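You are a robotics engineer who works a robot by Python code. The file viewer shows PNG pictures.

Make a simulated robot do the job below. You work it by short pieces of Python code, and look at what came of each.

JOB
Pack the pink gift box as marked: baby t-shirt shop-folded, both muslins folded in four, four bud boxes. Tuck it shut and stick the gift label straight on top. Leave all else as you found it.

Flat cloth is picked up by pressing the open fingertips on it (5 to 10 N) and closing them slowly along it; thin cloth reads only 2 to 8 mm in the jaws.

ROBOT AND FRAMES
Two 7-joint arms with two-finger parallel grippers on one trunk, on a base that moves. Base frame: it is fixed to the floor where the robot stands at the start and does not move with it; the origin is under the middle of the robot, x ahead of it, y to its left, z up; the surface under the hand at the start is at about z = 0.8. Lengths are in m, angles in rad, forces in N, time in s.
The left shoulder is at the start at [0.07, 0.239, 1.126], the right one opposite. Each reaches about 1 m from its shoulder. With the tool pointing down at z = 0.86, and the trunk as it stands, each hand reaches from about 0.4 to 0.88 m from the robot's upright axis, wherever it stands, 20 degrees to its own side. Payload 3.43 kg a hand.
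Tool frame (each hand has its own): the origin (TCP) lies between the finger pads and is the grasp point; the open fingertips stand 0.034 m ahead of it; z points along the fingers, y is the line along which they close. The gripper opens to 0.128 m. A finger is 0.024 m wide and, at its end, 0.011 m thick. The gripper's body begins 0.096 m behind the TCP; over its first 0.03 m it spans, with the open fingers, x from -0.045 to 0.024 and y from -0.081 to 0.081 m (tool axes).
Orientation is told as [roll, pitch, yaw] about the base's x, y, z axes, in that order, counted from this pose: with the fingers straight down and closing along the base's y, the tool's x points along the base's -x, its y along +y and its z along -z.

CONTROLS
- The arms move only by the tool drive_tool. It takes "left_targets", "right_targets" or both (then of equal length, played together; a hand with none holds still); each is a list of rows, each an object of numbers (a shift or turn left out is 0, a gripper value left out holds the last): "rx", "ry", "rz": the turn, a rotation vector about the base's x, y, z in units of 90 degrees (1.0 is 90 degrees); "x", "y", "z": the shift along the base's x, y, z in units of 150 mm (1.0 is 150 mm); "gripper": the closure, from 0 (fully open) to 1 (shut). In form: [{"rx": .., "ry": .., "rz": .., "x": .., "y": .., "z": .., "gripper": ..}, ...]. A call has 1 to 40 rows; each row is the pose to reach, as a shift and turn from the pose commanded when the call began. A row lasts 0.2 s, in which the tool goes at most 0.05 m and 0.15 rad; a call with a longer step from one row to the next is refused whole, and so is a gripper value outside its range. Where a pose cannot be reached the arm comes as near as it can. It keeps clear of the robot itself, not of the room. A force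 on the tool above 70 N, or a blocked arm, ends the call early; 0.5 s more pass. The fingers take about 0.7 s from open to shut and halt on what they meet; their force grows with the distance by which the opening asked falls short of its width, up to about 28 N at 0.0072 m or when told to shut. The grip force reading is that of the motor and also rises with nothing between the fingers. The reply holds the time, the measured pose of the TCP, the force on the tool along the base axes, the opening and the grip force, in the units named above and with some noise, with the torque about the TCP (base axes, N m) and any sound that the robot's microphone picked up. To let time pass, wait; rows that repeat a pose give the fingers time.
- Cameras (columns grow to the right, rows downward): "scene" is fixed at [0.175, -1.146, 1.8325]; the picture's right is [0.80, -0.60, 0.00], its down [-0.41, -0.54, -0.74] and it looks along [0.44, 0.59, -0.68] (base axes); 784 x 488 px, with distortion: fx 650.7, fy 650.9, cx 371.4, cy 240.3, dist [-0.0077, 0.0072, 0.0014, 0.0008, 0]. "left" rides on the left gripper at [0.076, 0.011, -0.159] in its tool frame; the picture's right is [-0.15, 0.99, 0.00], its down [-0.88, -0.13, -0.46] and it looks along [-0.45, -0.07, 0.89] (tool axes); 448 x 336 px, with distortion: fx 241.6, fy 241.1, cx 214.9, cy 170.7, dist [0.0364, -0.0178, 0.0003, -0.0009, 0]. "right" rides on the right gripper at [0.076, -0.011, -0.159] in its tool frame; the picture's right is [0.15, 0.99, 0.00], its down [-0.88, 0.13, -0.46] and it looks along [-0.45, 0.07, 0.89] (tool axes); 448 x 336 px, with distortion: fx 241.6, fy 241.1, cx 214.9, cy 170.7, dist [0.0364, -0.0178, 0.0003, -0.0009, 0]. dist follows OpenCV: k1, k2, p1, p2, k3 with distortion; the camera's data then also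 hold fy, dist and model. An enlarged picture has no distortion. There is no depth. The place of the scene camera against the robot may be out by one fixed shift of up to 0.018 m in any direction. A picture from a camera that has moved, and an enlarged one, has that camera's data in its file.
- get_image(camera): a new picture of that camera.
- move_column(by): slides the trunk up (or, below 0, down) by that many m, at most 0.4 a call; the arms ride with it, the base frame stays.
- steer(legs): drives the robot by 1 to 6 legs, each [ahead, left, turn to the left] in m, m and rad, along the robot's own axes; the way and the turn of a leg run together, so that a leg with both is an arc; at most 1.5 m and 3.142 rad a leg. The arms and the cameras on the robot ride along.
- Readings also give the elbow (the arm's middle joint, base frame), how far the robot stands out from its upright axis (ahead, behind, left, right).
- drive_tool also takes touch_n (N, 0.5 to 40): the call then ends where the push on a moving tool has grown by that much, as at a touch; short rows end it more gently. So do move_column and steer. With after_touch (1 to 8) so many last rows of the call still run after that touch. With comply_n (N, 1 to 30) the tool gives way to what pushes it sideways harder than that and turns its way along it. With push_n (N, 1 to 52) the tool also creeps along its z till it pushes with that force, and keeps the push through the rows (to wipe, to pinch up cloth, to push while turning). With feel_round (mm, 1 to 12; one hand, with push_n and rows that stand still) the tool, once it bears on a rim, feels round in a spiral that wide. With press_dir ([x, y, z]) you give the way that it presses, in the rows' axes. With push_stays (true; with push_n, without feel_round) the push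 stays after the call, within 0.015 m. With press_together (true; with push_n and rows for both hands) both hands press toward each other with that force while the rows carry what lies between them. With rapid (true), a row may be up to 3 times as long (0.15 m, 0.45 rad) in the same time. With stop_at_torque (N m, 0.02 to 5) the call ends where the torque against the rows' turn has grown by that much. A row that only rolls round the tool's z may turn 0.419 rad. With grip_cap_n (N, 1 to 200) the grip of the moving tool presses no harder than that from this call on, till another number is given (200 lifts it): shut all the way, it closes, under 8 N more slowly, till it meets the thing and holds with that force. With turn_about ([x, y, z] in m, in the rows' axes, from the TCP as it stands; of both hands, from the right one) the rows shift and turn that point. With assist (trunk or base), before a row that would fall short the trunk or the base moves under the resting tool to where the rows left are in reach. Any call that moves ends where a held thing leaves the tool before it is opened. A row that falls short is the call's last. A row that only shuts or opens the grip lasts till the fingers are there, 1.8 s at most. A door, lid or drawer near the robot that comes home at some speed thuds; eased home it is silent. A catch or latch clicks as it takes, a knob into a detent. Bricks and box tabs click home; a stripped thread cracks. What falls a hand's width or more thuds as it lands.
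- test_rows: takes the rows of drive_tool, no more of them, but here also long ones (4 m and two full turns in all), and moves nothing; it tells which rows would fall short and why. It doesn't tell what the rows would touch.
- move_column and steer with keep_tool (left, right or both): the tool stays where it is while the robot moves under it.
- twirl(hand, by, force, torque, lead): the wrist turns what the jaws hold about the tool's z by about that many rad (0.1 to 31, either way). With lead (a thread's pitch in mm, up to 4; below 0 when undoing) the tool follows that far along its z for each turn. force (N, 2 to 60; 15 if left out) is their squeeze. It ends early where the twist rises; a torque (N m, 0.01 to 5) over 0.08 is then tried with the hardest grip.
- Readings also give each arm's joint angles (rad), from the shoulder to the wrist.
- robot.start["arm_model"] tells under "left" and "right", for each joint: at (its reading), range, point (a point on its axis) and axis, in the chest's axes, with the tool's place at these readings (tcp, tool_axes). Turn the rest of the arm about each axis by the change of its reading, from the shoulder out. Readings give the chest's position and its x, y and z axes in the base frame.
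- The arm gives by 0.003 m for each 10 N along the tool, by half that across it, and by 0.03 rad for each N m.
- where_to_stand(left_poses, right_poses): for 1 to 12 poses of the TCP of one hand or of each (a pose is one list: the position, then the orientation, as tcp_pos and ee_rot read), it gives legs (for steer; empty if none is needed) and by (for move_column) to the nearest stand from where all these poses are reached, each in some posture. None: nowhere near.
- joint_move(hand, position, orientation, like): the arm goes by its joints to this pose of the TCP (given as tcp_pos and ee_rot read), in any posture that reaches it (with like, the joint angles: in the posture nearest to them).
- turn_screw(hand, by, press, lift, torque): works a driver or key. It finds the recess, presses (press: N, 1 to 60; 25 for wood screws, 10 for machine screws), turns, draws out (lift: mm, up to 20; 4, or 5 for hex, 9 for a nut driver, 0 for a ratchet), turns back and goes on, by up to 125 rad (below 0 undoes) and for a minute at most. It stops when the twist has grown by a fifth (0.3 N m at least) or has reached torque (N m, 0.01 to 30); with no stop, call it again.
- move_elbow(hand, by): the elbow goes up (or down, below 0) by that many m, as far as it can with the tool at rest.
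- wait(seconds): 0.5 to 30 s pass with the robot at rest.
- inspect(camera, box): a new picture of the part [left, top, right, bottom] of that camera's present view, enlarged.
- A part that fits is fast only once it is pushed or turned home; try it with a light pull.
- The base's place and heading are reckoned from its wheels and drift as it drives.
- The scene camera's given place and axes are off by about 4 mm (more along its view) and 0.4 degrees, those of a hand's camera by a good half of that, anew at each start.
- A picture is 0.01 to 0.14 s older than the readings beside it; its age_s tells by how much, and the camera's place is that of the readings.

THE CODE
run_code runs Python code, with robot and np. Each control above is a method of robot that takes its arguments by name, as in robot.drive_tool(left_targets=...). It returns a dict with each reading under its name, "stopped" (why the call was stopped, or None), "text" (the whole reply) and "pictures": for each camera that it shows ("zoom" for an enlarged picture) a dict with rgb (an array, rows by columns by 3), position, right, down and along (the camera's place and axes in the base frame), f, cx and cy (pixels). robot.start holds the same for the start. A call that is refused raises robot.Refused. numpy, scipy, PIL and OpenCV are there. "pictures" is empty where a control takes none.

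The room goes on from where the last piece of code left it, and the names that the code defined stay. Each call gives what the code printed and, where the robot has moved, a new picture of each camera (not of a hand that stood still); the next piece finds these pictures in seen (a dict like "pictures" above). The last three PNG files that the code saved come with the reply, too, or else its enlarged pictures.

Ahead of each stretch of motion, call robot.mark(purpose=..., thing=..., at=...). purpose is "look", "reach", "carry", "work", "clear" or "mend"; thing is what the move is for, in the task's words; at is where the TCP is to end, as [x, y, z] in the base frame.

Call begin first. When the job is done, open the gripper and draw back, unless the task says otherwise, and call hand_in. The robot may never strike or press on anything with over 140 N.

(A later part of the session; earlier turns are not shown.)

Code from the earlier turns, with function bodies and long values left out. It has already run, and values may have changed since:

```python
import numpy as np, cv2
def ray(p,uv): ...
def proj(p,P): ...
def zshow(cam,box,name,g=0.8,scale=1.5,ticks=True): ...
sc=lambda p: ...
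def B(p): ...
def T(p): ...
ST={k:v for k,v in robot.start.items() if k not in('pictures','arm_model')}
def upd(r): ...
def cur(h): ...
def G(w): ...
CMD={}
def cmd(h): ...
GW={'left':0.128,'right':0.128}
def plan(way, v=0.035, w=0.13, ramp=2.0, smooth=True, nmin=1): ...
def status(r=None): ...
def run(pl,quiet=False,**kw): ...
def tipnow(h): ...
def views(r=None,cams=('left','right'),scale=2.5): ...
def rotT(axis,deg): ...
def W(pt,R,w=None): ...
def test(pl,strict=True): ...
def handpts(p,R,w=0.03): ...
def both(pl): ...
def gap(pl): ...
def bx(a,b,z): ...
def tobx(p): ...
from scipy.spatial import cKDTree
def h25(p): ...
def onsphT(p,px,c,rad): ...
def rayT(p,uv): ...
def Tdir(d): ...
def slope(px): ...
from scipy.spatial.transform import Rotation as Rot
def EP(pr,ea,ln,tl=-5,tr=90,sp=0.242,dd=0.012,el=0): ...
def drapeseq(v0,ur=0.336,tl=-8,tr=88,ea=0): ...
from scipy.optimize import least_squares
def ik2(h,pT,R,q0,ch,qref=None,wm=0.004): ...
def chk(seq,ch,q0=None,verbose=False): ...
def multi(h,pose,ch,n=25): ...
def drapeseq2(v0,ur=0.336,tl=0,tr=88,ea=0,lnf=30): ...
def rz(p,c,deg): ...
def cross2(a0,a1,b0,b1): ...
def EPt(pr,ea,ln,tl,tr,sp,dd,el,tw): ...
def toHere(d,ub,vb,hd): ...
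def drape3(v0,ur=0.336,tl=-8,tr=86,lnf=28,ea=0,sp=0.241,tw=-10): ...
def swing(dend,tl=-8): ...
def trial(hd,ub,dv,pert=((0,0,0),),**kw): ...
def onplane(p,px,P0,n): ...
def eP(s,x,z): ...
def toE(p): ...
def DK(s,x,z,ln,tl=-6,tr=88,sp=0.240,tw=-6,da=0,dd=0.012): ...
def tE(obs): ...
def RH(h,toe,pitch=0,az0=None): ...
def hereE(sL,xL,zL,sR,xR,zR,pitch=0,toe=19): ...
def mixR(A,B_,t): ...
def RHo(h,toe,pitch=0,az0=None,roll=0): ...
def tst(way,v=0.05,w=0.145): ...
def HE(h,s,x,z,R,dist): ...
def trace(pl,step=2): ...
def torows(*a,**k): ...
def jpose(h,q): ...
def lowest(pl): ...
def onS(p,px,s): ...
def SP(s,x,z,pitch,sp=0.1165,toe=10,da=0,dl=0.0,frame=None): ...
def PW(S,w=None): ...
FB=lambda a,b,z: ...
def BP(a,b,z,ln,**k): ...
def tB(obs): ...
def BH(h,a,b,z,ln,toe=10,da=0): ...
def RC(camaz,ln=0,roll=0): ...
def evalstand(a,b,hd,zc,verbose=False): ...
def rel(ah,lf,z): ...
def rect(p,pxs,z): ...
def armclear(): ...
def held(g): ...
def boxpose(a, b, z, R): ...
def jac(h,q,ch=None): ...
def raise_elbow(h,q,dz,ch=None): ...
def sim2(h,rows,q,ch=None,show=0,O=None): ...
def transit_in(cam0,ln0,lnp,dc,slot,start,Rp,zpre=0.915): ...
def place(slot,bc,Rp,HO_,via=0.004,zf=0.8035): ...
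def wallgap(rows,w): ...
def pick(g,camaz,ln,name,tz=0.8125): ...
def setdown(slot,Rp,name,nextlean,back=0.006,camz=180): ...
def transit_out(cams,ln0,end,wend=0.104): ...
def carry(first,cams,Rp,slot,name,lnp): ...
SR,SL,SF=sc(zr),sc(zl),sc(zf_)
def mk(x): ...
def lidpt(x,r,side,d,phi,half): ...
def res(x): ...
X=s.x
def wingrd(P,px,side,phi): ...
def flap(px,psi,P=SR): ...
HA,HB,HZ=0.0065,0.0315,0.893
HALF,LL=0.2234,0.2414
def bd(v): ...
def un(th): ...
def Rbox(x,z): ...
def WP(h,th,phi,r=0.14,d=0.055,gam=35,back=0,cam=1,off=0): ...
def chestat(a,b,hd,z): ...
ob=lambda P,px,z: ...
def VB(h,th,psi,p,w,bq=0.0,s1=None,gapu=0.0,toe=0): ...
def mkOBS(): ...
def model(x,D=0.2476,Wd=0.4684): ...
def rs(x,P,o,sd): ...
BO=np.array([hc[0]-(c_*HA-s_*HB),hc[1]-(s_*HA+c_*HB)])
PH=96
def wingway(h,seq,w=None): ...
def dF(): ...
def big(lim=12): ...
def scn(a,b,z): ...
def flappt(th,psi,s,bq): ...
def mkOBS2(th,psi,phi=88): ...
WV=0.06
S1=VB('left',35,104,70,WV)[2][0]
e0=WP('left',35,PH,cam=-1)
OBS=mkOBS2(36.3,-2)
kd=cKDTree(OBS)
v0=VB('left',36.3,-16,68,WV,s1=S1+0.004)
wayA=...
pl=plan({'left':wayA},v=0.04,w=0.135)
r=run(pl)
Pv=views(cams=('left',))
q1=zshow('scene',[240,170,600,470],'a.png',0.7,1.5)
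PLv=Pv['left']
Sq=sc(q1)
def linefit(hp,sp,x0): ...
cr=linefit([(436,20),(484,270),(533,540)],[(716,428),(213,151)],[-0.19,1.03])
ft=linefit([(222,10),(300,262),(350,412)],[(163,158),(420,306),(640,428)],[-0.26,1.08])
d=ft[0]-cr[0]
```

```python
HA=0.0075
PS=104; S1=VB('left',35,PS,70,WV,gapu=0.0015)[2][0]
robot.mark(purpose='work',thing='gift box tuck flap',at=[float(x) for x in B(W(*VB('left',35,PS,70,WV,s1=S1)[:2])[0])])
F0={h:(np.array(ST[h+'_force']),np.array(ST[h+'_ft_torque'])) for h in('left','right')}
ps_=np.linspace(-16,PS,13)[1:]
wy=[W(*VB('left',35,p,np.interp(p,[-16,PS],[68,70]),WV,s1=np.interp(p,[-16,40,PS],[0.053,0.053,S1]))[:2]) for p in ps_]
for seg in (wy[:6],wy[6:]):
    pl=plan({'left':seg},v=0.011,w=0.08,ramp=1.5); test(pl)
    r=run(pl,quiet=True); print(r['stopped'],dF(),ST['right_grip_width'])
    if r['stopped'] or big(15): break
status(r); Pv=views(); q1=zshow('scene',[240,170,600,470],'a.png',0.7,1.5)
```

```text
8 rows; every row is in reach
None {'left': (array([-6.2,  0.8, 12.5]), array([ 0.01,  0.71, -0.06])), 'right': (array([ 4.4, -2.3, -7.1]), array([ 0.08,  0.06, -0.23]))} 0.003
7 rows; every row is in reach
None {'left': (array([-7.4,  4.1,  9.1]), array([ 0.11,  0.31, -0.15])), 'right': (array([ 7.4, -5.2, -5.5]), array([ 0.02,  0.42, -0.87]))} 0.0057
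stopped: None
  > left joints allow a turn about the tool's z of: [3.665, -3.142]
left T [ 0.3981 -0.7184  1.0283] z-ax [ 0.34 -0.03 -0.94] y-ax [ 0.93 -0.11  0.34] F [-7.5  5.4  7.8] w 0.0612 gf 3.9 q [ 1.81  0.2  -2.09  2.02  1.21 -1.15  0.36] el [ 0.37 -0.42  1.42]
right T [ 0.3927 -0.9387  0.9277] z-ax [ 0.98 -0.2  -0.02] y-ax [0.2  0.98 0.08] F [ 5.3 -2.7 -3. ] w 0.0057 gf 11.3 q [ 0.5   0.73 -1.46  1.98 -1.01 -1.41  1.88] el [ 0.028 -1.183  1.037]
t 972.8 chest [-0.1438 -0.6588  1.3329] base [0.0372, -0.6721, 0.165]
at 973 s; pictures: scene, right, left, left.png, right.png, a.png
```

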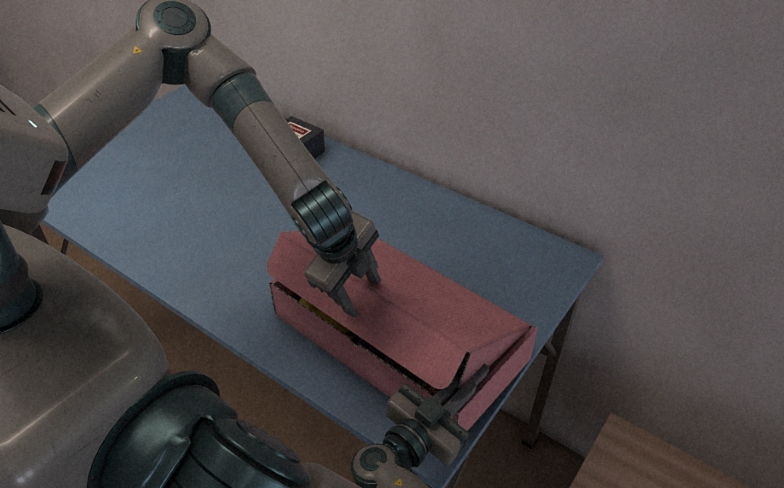

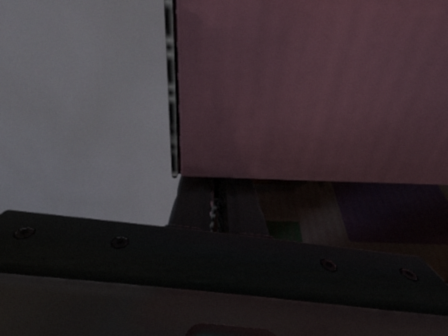

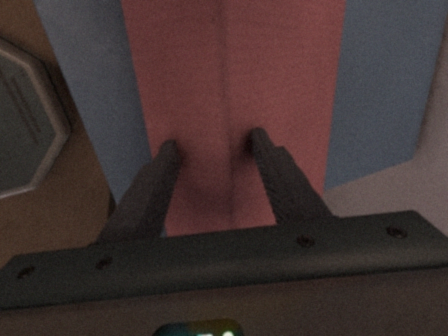

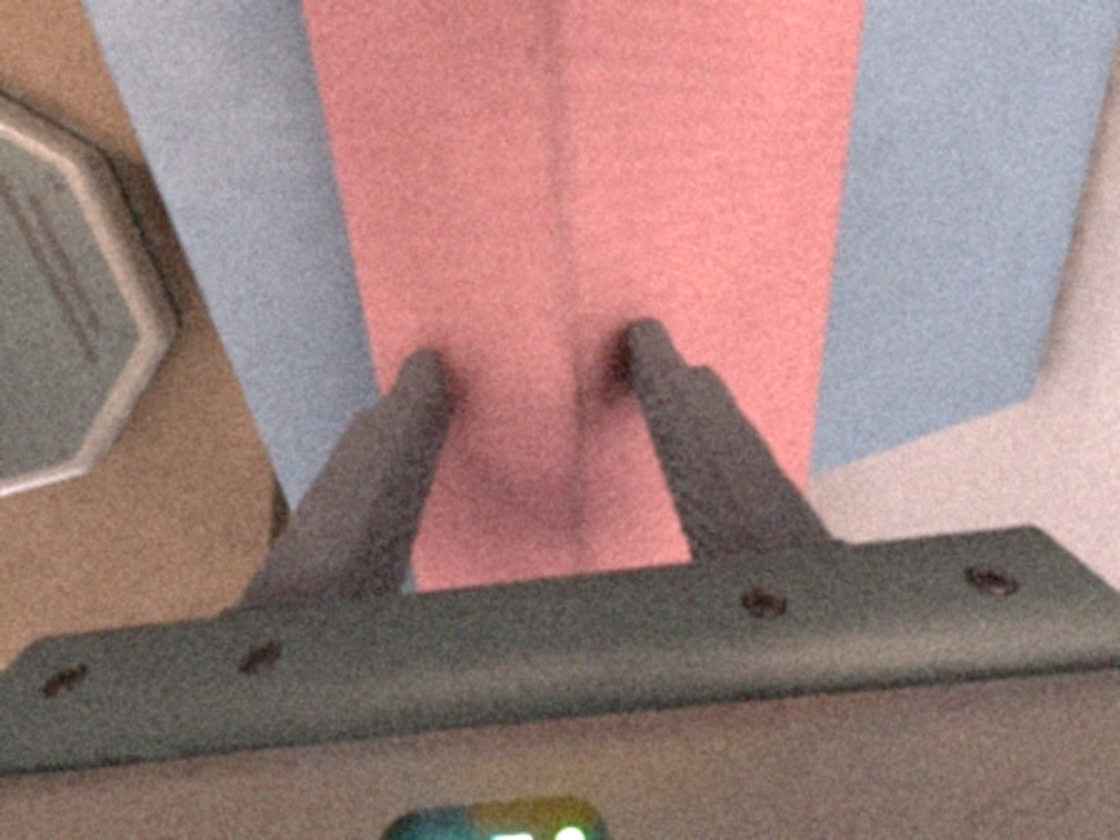

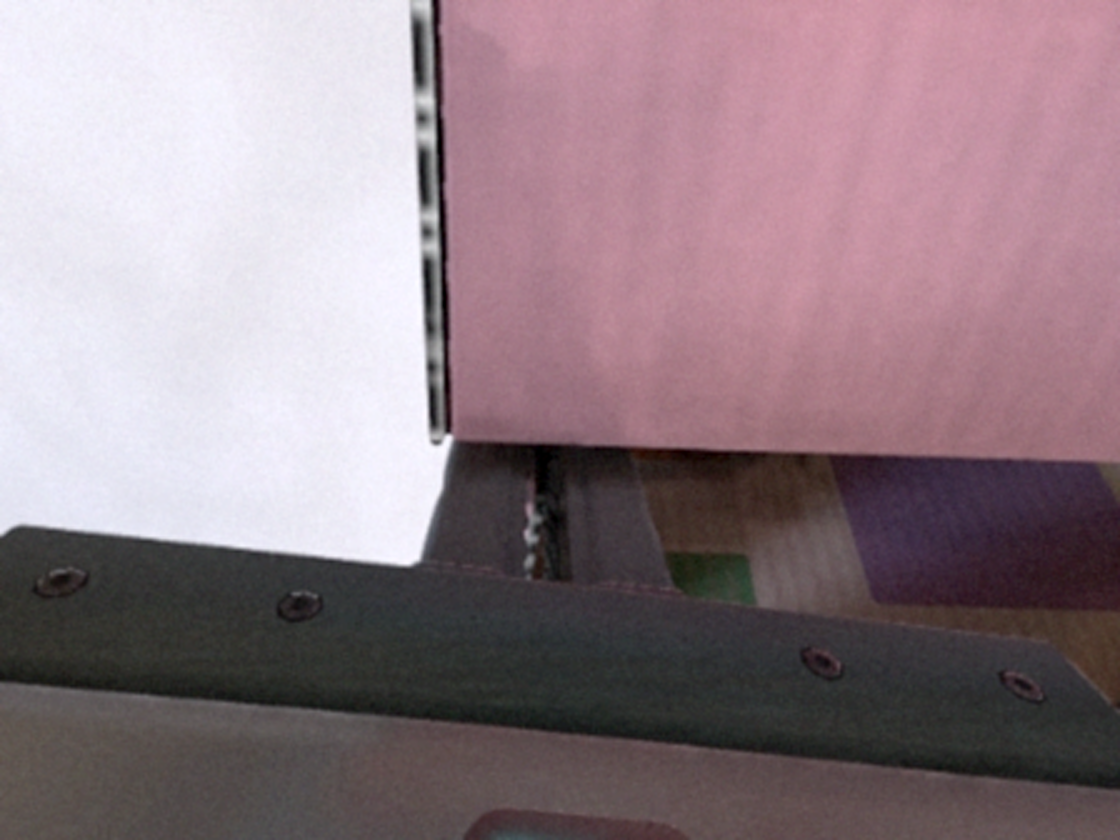

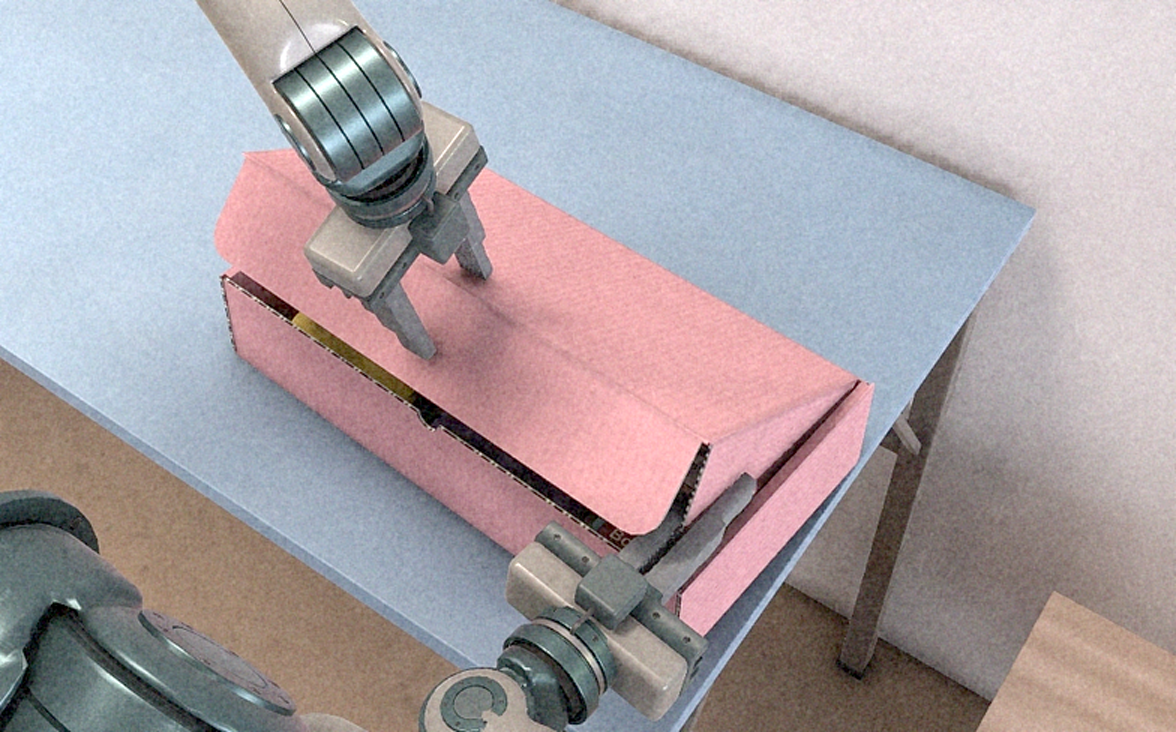

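```python
zA=zshow('scene',[260,210,400,350],'a.png',0.65,1.8)
zB=zshow('scene',[400,300,550,440],'b.png',0.65,1.8)
print(zA['rgb'].shape)
```

```text
(878, 1411, 3)
at 973 s; pictures: a.png, b.png
```

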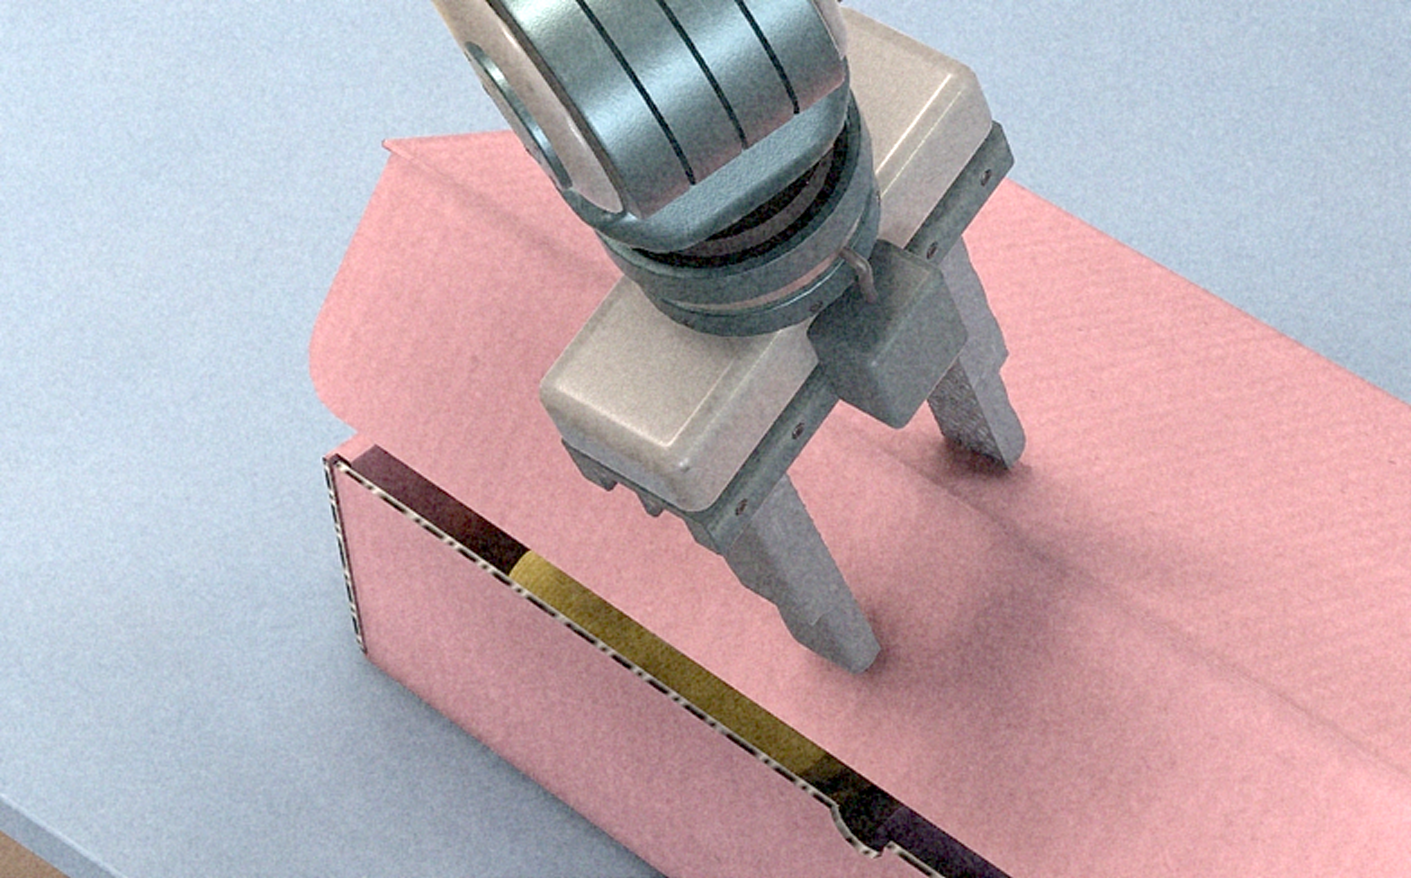

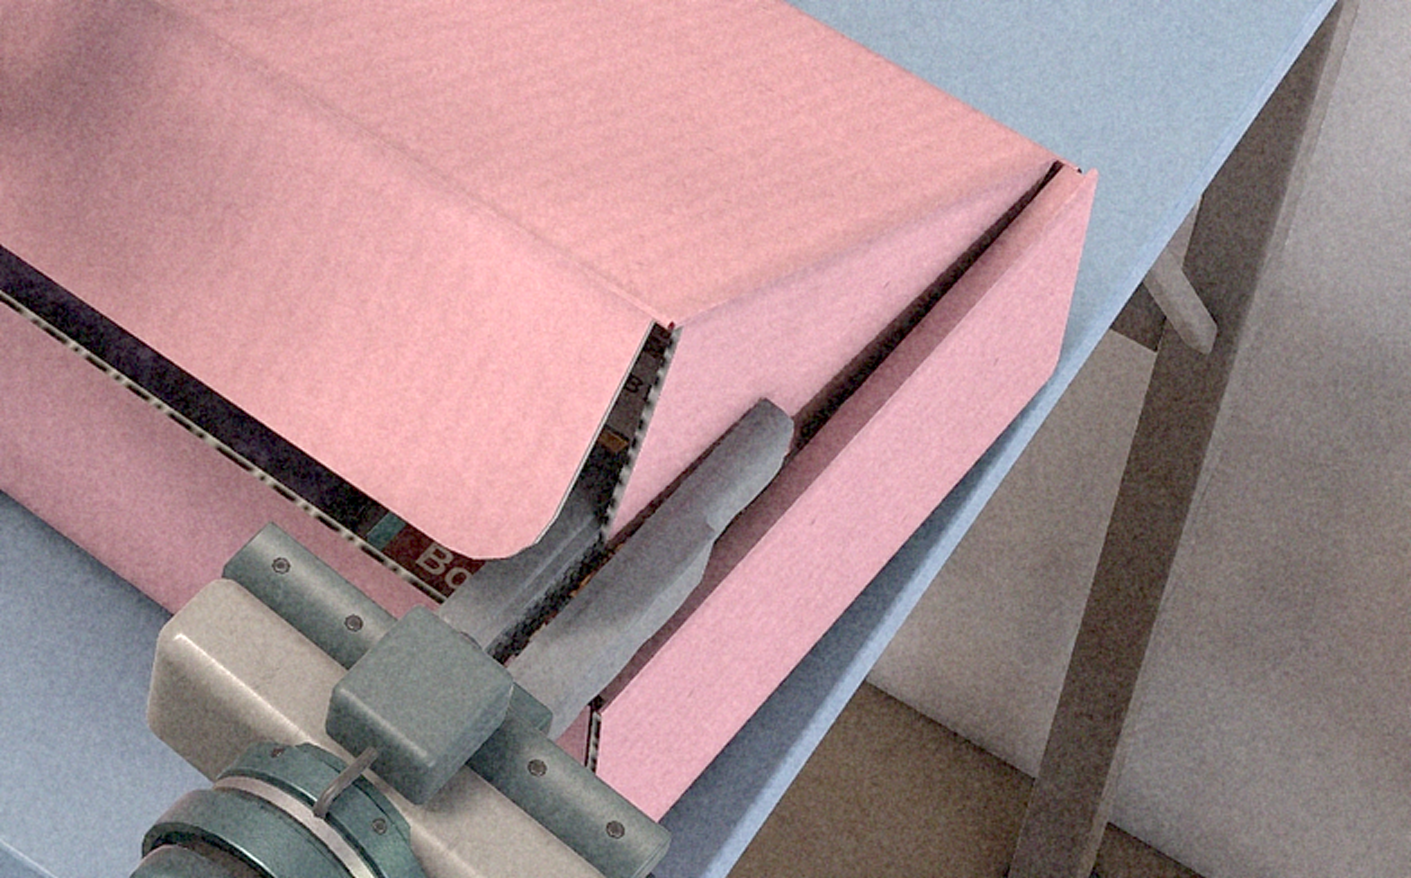

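```python
def scn(a,b,z): return mk(X)(a-0.0079,b-HB,z-0.0006)
def bm(x):
    # x: da,db,dz,rx,ry,rz(deg),theta,psi ; rotation about the floor centre
    Rm=Rot.from_rotvec(np.radians(x[3:6])).as_matrix(); c0=np.array([0.0079-0.1238,HB,0.80])
    Fb=lambda a,b,z: c0+x[:3]+Rm@(np.array([a+0.0079,b+HB,z])-c0)
    u,n=un(x[6]); ps=np.radians(x[7]); f=np.cos(ps)*u-np.sin(ps)*n; H=np.array([-0.0014,0,0.893])
    M=dict(FLt=Fb(-0.2476,0.2342,0.893),FLb=Fb(-0.2476,0.2342,0.8006),FRt=Fb(-0.2476,-0.2342,0.893),FRb=Fb(-0.2476,-0.2342,0.8006),BRt=Fb(0,-0.2342,0.893),BRb=Fb(0,-0.2342,0.8006),BLt=Fb(0,0.2342,0.893),BLb=Fb(0,0.2342,0.8006),
           CL=Fb(*(H+LL*u+[0,HALF,0])),CR=Fb(*(H+LL*u+[0,-HALF,0])),TR=Fb(*(H+LL*u+0.08*f+[0,-0.195,0])),TL=Fb(*(H+LL*u+0.08*f+[0,0.195,0])),
           SR=Fb(*(H+LL*u+0.0585*f+[0,-0.2182,0])),SL=Fb(*(H+LL*u+0.0585*f+[0,0.2182,0])),N=Fb(-0.2462,0,0.893),Cm=Fb(*(H+LL*u)),Hm=Fb(*H),Tm=Fb(*(H+LL*u+0.08*f)))
    return M,Rm
def fitbox(obs,x0,sg=None):
    x0=np.array(x0,float); sg=np.array([1,1,1,50,50,50,100,100.]) if sg is None else np.array(sg,float)
    def f(x):
        M=bm(x)[0]; return np.r_[np.concatenate([(proj(P,scn(*M[k]))-np.array(px))/P['f']*1500 for P,k,px in obs]),(x-x0)/sg]
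    s=least_squares(f,x0); print('pose',np.round(s.x[:3],4),np.round(s.x[3:],1),'res',np.round(s.fun[:-8],1)); M=bm(s.x)[0]
    print({k:np.round(M[k],3) for k in ('FLb','FRb','BRb','BLb','Cm','Tm','N','Hm')}); return s.x
SA,SB=sc(zA),sc(zB)
# reference: same fit on the earlier, undisturbed picture
x_ref=fitbox([(SF,'FLt',(145,293)),(SF,'FRt',(920,765)),(SF,'BRt',(1182,415)),(SF,'BLt',(446,43)),(SF,'FLb',(166,413)),(SF,'BRb',(1160,528))],[0,0,0,0,0,0,89,0])
x_now=fitbox([(SA,'FLt',(326,458)),(SA,'FLb',(362,652)),(SA,'CL',(386,143)),(SB,'FRt',(599,713)),(SB,'BRt',(1097,172)),(SB,'BRb',(1055,372)),(SB,'CR',(671,324)),(SB,'TR',(470,558)),(SB,'SR',(556,517)),(SA,'SL',(314,328)),(SA,'TL',(340,420)),(SA,'N',(861,823))],[0,0,0,0,0,0,30,90])
for h in('left','right'): print(h,tobx(tipnow(h)))
```

```text
pose [-0.0025 -0.0018  0.003 ] [-0.6  0.3 -0.3 89.   0. ] res [-0.7  1.2  0.1  0.1  1.1 -1.5  1.2 -0.3  0.  -0.6 -1.7  1.1]
{'FLb': array([-0.241,  0.265,  0.801]), 'FRb': array([-0.243, -0.204,  0.807]), 'BRb': array([ 0.004, -0.205,  0.806]), 'BLb': array([0.007, 0.263, 0.8  ]), 'Cm': array([0.001, 0.033, 1.137]), 'Tm': array([0.   , 0.034, 1.217]), 'N': array([-0.24 ,  0.031,  0.897]), 'Hm': array([0.004, 0.03 , 0.895])}
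pose [ 0.021  -0.0155  0.0122] [-1.8  0.5 -5.2 28.6 79.2] res [-1.2  0.2 -1.8  1.1 -1.1  0.9  1.  -0.1  0.7 -0.6  0.3 -0.7  2.5  2.1 -6.6 -4.1  1.9  2.   2.7 -1.3  1.9  0.4 -0.3  0.2]
{'FLb': array([-0.197,  0.26 ,  0.806]), 'FRb': array([-0.239, -0.206,  0.821]), 'BRb': array([ 0.007, -0.228,  0.82 ]), 'BLb': array([0.049, 0.238, 0.804]), 'Cm': array([-0.182,  0.031,  1.021]), 'Tm': array([-0.233,  0.033,  0.96 ]), 'N': array([-0.216,  0.03 ,  0.906]), 'Hm': array([0.028, 0.008, 0.904])}
left [-0.1807  0.0333  0.9964]
right [-0.1384 -0.1894  0.9272]
at 973 s; pictures: none, as the robot has not moved
```

```python
robot.mark(purpose='mend',thing='gift box tuck flap',at=[float(x) for x in B(W(*VB('left',35,64,70,WV,s1=0.052)[:2])[0])])
pl=plan({'left':[W(*VB('left',35,p,70,WV,s1=s_)[:2]) for p,s_ in [(94,0.049),(84,0.05),(74,0.051),(64,0.052)]]},v=0.007,w=0.08,ramp=1.0); test(pl)
r=run(pl); print(dF())
zA=zshow('scene',[250,210,400,360],'a.png',0.65,1.8)
zB=zshow('scene',[400,300,550,440],'b.png',0.65,1.8)
```

```text
7 rows; every row is in reach
stopped: None
  > left joints allow a turn about the tool's z of: [3.665, -2.967]
left T [ 0.3735 -0.716   1.046 ] z-ax [ 0.35 -0.04 -0.94] y-ax [ 0.93 -0.11  0.35] F [-0.7  1.2  2. ] w 0.0598 gf 0.0 q [ 1.84  0.2  -2.06  2.11  1.21 -1.19  0.44] el [ 0.367 -0.421  1.432]
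right T [ 0.3912 -0.9361  0.9282] z-ax [ 0.98 -0.19 -0.01] y-ax [0.19 0.98 0.08] F [ 0.4 -0.2 -0.5] w 0.0035 gf 9.6 q [ 0.5   0.74 -1.47  1.98 -1.02 -1.4   1.89] el [ 0.027 -1.184  1.037]
t 974.7 chest [-0.1433 -0.6588  1.3329] base [0.0372, -0.6721, 0.165]
{'left': (array([-0.2,  0.7,  3.3]), array([ 0.01,  0.14, -0.01])), 'right': (array([ 2.2, -3.3, -3. ]), array([ 0.04,  0.39, -0.39]))}
at 975 s; pictures: scene, right, left, a.png, b.png
```

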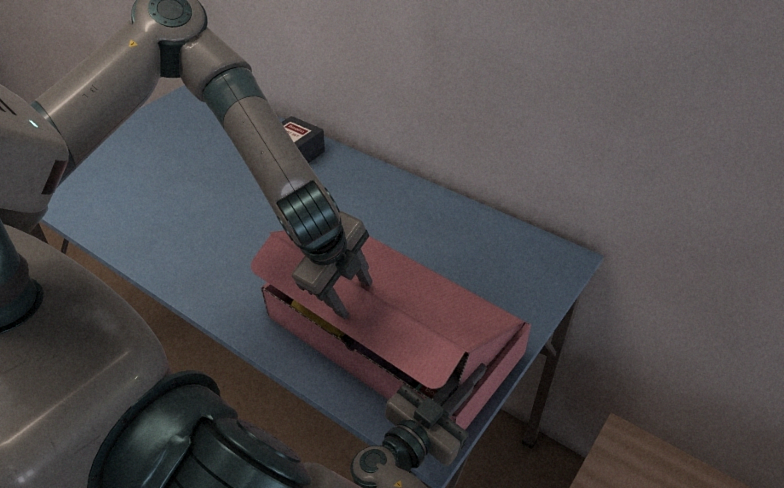

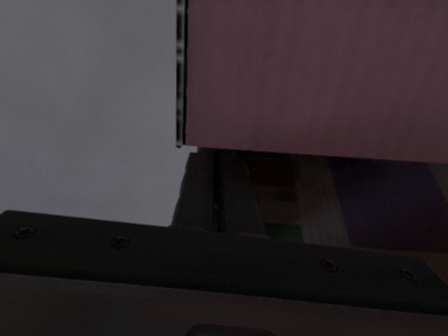

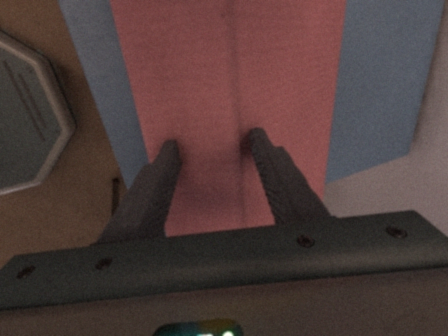

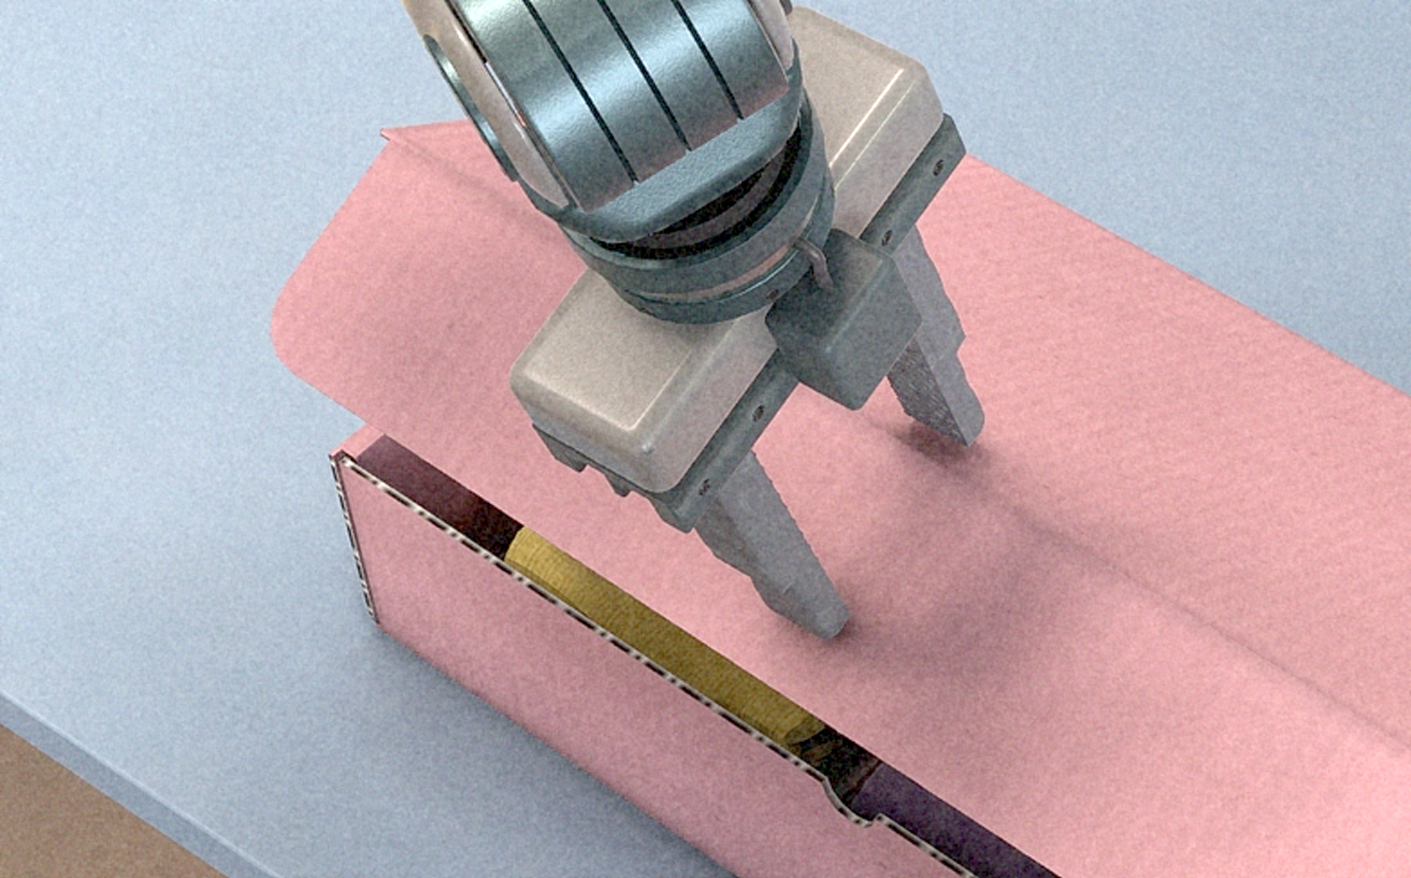

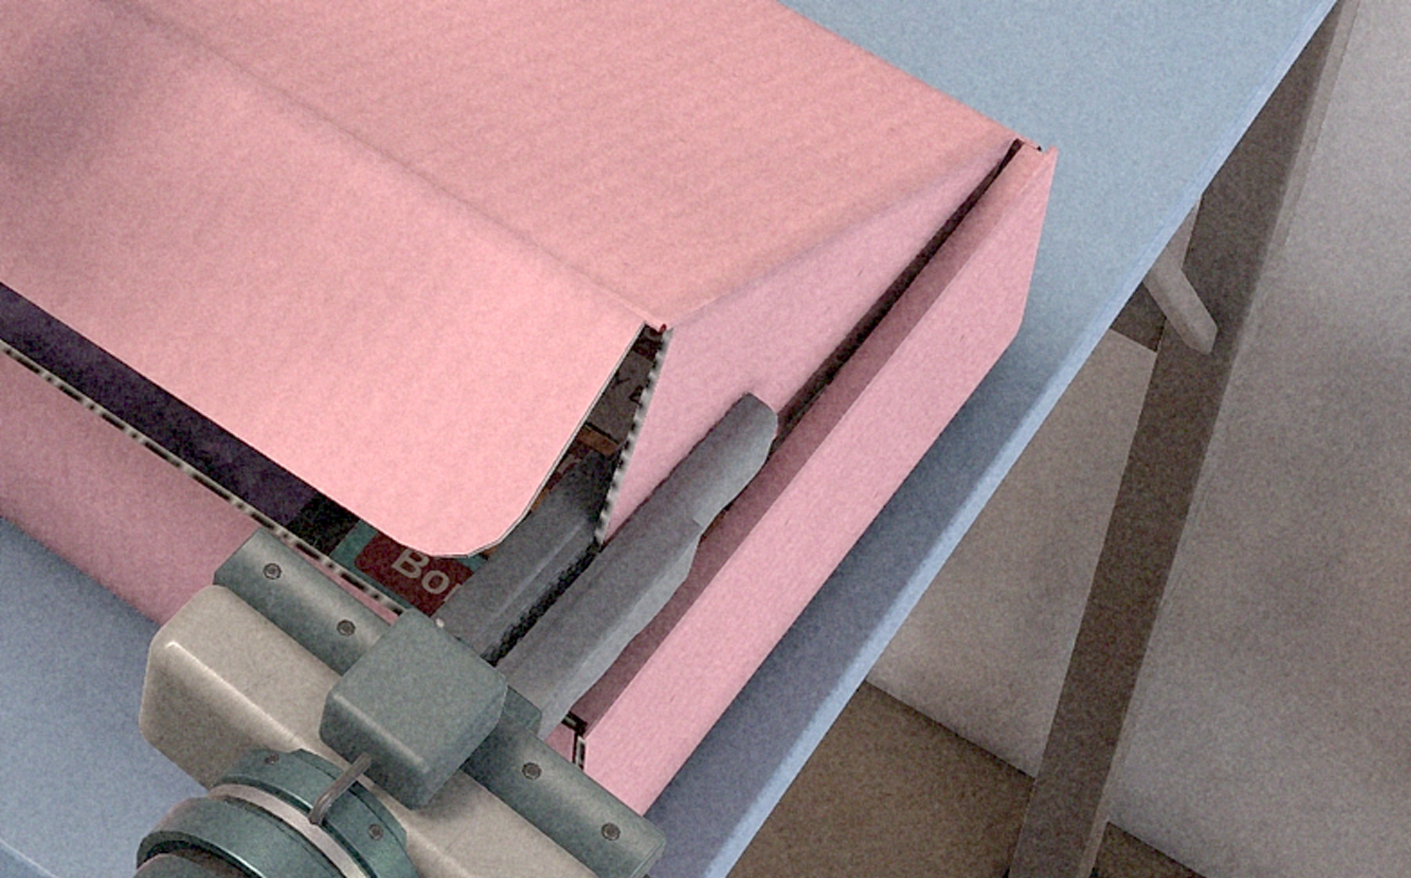

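```python
SA,SB=sc(zA),sc(zB)
x_now=fitbox([(SA,'FLt',(333,456)),(SA,'FLb',(374,622)),(SA,'CL',(382,132)),(SB,'FRt',(586,738)),(SB,'BRt',(1056,150)),(SB,'BRb',(1018,333)),(SB,'CR',(664,326)),(SB,'SR',(520,520)),(SA,'SL',(281,297)),(SA,'N',(851,797))],[0,0,0,0,0,0,30,70])
for h in('left','right'): print(h,tobx(tipnow(h)))
```

```text
pose [ 0.018  -0.0039  0.0116] [-0.5 -3.2 -3.  31.7 57.1] res [-1.   0.1 -0.7  1.7 -0.1  1.5 -1.2 -0.7  0.6 -0.9  0.5 -0.5  0.   1.7  0.3 -0.2  2.  -2.5 -0.5 -0.2]
{'FLb': array([-0.209,  0.268,  0.804]), 'FRb': array([-0.234, -0.2  ,  0.807]), 'BRb': array([ 0.013, -0.213,  0.821]), 'BLb': array([0.038, 0.255, 0.817]), 'Cm': array([-0.193,  0.034,  1.027]), 'Tm': array([-0.263,  0.038,  0.988]), 'N': array([-0.225,  0.035,  0.898]), 'Hm': array([0.019, 0.022, 0.911])}
left [-0.2051  0.0327  1.0142]
right [-0.1401 -0.1864  0.9278]
at 975 s; pictures: none, as the robot has not moved
```

```python
def RP(h,p,rho,yaw=0):
    sd=1 if h=='left' else -1; pr,rr=np.radians(p),np.radians(rho)
    z=np.array([np.cos(pr),0,-np.sin(pr)]); x=np.cos(rr)*np.array([-np.sin(pr),0,-np.cos(pr)])+np.sin(rr)*np.array([0,sd,0.])
    return rotT([0,0,1],yaw)@Rbox(x,z)
def shifted(cloud,da,db,yaw):
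    q=tobx(T(cloud)); c0=np.array([0.0079-0.1238,HB,0]); q=(q-c0)@Rot.from_euler('z',yaw,degrees=True).as_matrix().T+c0+[da,db,0]
    return B(np.array([bx(*p) for p in q]))
OBS=shifted(mkOBS2(33,55),0.02,-0.002,-2.7); kd=cKDTree(OBS)
p0=tipnow('right'); R0=cur('right')[1]; pd=p0+np.array([0,0,-0.011]); ez=T(R0[:,2])
wayB=[W(pd-ez*0.035+bd([0,-0.005,0]),R0,0.028),W(pd-ez*0.075+bd([0,-0.022,0.003]),R0,0.03),
      W(bx(-0.19,-0.30,0.935),RP('right',20,20),0.04),W(bx(-0.10,-0.32,0.965),RP('right',48,65),0.06),W(bx(0.02,-0.24,0.975),RP('right',64,120),0.08),W(bx(0.075,-0.08,0.955),RP('right',70,165,-2),0.11),W(bx(0.075,0.02,0.915),RP('right',70,180,-2.7),0.12)]
CMD['right']=(B(W(pd,R0)[0]),R0); _c=cmd; cmd=lambda h: CMD[h] if h=='right' else _c(h)
GW['right']=0.024; pl=plan({'right':wayB},v=0.04,w=0.14); GW['right']=0.0008; cmd=_c; CMD.pop('right')
test(pl,strict=False); print([round(float(kd.query(handpts(*x))[0].min()),3) for x in pl['right']])
print(sim2('right',pl['right'],np.array(ST['right_joint angles']),show=4)[1]); both(pl)
pl2={'right':pl['right']+[(B(W(bx(0.052,0.02,0.86),RP('right',70,180,-2.7))[0]),RP('right',70,180,-2.7),0.12)]}; test(pl2,strict=False)
```

```text
30 rows; every row is in reach
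[0.01, 0.014, 0.017, 0.017, 0.04, 0.063, 0.058, 0.053, 0.05, 0.05, 0.055, 0.06, 0.065, 0.071, 0.072, 0.071, 0.071, 0.071, 0.072, 0.069, 0.062, 0.054, 0.047, 0.048, 0.053, 0.058, 0.056, 0.048, 0.042, 0.041]
0 [ 0.48  0.73 -1.48  1.96 -1.04 -1.4   1.91] el [-0.51 -0.47  1.03] up 0.316 fore 0.127
4 [ 0.48  1.01 -1.54  2.2  -0.93 -1.34  1.73] el [-0.55 -0.56  1.11] up 0.395 fore 0.181
8 [ 0.81  1.2  -1.58  2.28 -0.32 -1.06  1.14] el [-0.54 -0.6   1.2 ] up 0.426 fore 0.165
12 [ 1.22  1.15 -1.68  2.15  0.4  -1.    0.34] el [-0.48 -0.59  1.26] up 0.421 fore 0.168
16 [ 1.47  0.98 -1.82  1.88  0.84 -0.94 -0.4 ] el [-0.41 -0.55  1.3 ] up 0.401 fore 0.158
20 [ 1.59  0.69 -1.92  1.58  1.17 -0.97 -1.05] el [-0.32 -0.46  1.33] up 0.359 fore 0.169
24 [ 1.58  0.38 -1.95  1.27  1.36 -1.   -1.66] el [-0.26 -0.34  1.33] up 0.277 fore 0.187
28 [ 1.49  0.06 -1.96  0.95  1.42 -1.01 -2.06] el [-0.24 -0.21  1.29] up 0.201 fore 0.155
29 [ 1.48  0.04 -1.96  0.93  1.42 -1.01 -2.08] el [-0.25 -0.2   1.28] up 0.197 fore 0.151
{'err': 0.0, 'margin': 0.24, 'up': 0.197, 'fore': 0.127}
right err 0.0 {'upper': 0.197, 'fore': 0.127, 'hand': 0.01} q [ 1.48  0.04 -1.96  0.93  1.42 -1.01 -2.08] el [ 0.3188 -0.941   1.2838]
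hand-hand 0.106 arm-hand 0.045
31 rows; every row is in reach
at 975 s; pictures: scene
```

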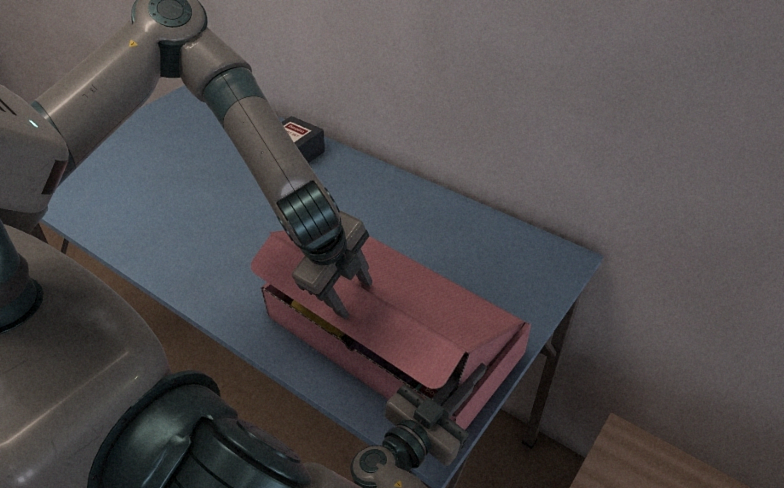

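```python
RBR=rotT(bd([1,0,0]),8)@RP('right',76,180,-2.7); print(tobx(T(RBR[:,2])+np.array([*BO,0])))
wayB=wayB[:-2]+[W(bx(0.07,-0.11,0.96),mixR(RP('right',64,120),RBR,0.75),0.11),W(bx(0.075,-0.005,0.915),RBR,0.12)]
robot.mark(purpose='mend',thing='gift box',at=[float(x) for x in B(W(pd,R0)[0])])
pl=plan({'right':[W(pd,R0)]},v=0.005,nmin=3); r=run(pl,quiet=True); print(r['stopped'],dF())
r=upd(robot.drive_tool(right_targets=[{'gripper':G(0.024)}])); GW['right']=0.024; print(r['stopped'],dF())
robot.mark(purpose='reach',thing='gift box back wall',at=[float(x) for x in B(W(bx(0.05,-0.005,0.86),RBR)[0])])
pl=plan({'right':wayB},v=0.04,w=0.14); test(pl); both(pl)
r=run(pl); print(dF())
Pv=views(cams=('right',))
zA=zshow('scene',[240,200,560,450],'a.png',0.65,1.8)
```

```text
[ 0.2417  0.1238 -0.9624]
None {'left': (array([0. , 0.7, 1. ]), array([ 0.01,  0.11, -0.04])), 'right': (array([ 2.8, -2.2, -3.6]), array([ 0.04,  0.42, -0.38]))}
None {'left': (array([0.2, 0.4, 1.2]), array([ 0.01,  0.12, -0.02])), 'right': (array([ 0.7, -0.9, -4.3]), array([ 0.23,  0.02, -0.1 ]))}
30 rows; every row is in reach
right err 0.0001 {'upper': 0.192, 'fore': 0.127, 'hand': 0.01} q [ 1.45  0.13 -1.87  0.88  1.59 -1.   -2.29] el [ 0.3122 -0.9771  1.2744]
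hand-hand 0.134 arm-hand 0.091
stopped: None
  > right joints allow a turn about the tool's z of: [5.236, -0.698]
left T [ 0.3738 -0.7156  1.0457] z-ax [ 0.35 -0.04 -0.94] y-ax [ 0.93 -0.1   0.35] F [-1.3 -0.9  0.4] w 0.0598 gf 0.0 q [ 1.85  0.19 -2.07  2.11  1.21 -1.18  0.45] el [ 0.367 -0.422  1.435]
right T [ 0.6519 -0.7889  0.9485] z-ax [ 0.25  0.08 -0.97] y-ax [-0.17 -0.98 -0.13] F [0.2 0.1 0.4] w 0.1196 gf 0.1 q [ 1.47  0.13 -1.87  0.9   1.58 -1.01 -2.25] el [ 0.313 -0.977  1.28 ]
t 984.6 chest [-0.1419 -0.6577  1.3333] base [0.0372, -0.6721, 0.165]
{'left': (array([-0.5, -1.4,  1.7]), array([-0.03,  0.06,  0.05])), 'right': (array([ 2. , -3. , -2.1]), array([-0.02,  0.34,  0.41]))}
at 985 s; pictures: scene, right, right.png, a.png
```

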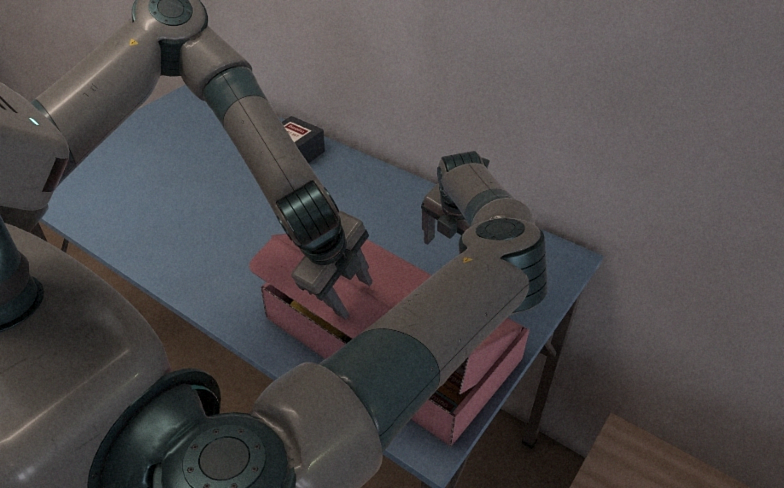

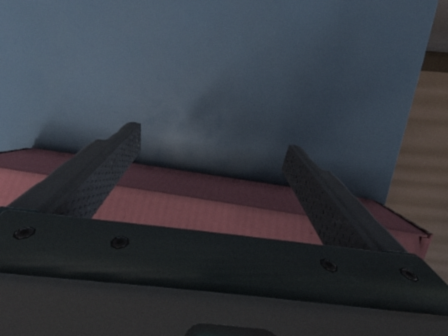

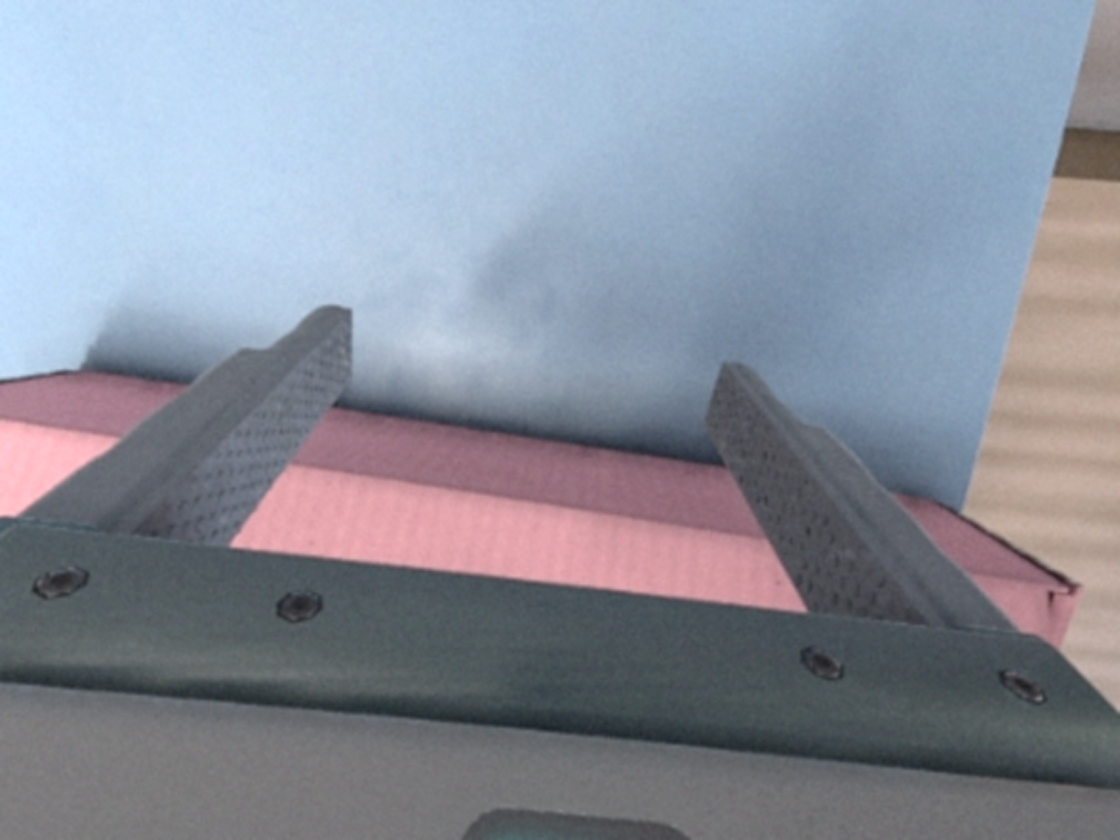

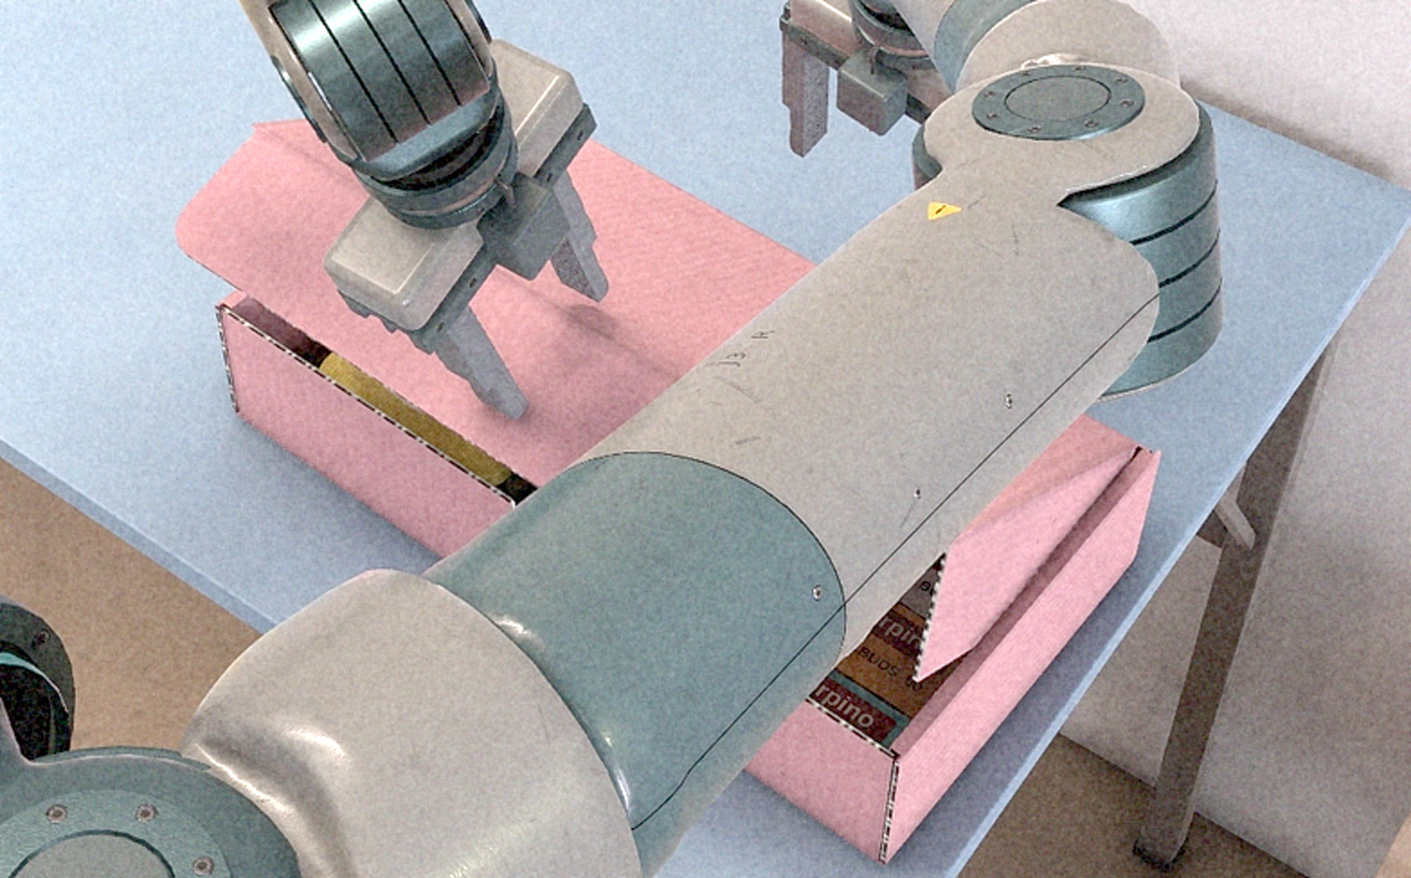

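```python
SA=sc(zA); PRv=Pv['right']
x_now=fitbox([(SA,'FLt',(217,306)),(SA,'FLb',(238,415)),(SA,'CL',(253,124)),(SA,'FRt',(899,759)),(SA,'FRb',(886,866)),(SA,'BRt',(1160,453)),(SA,'BRb',(1136,560)),(SA,'SL',(184,213))],[0,0,0,0,0,0,30,55])
print('back top',[ob(PRv,h25(p),0.894) for p in [(0,421),(110,435),(300,465),(760,538),(1081,586)]])
print('back bottom',[ob(PRv,h25(p),0.80) for p in [(80,371),(340,406),(720,463),(935,499)]])
PLv=views(cams=('left',))['left']
```

```text
pose [ 0.012  -0.0037  0.0057] [-0.7  0.6 -3.2 29.2 47.7] res [-0.2  0.4 -1.9  0.1 -0.1  2.2 -0.4  0.7 -1.5 -0.1  1.4 -1.5  0.3 -0.3  2.3 -1.6]
{'FLb': array([-0.214,  0.269,  0.805]), 'FRb': array([-0.241, -0.199,  0.81 ]), 'BRb': array([ 0.006, -0.213,  0.808]), 'BLb': array([0.033, 0.255, 0.802]), 'Cm': array([-0.19 ,  0.035,  1.017]), 'Tm': array([-0.266,  0.039,  0.992]), 'N': array([-0.225,  0.036,  0.9  ]), 'Hm': array([0.019, 0.022, 0.898])}
back top [array([0.0295, 0.2178, 0.894 ]), array([0.0286, 0.1703, 0.894 ]), array([0.0244, 0.0902, 0.894 ]), array([ 0.0154, -0.0954,  0.894 ]), array([ 0.0113, -0.2129,  0.894 ])]
back bottom [array([0.0333, 0.2644, 0.8   ]), array([0.0285, 0.1133, 0.8   ]), array([ 0.0186, -0.0981,  0.8   ]), array([ 0.0115, -0.2097,  0.8   ])]
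at 985 s; pictures: left.png
```

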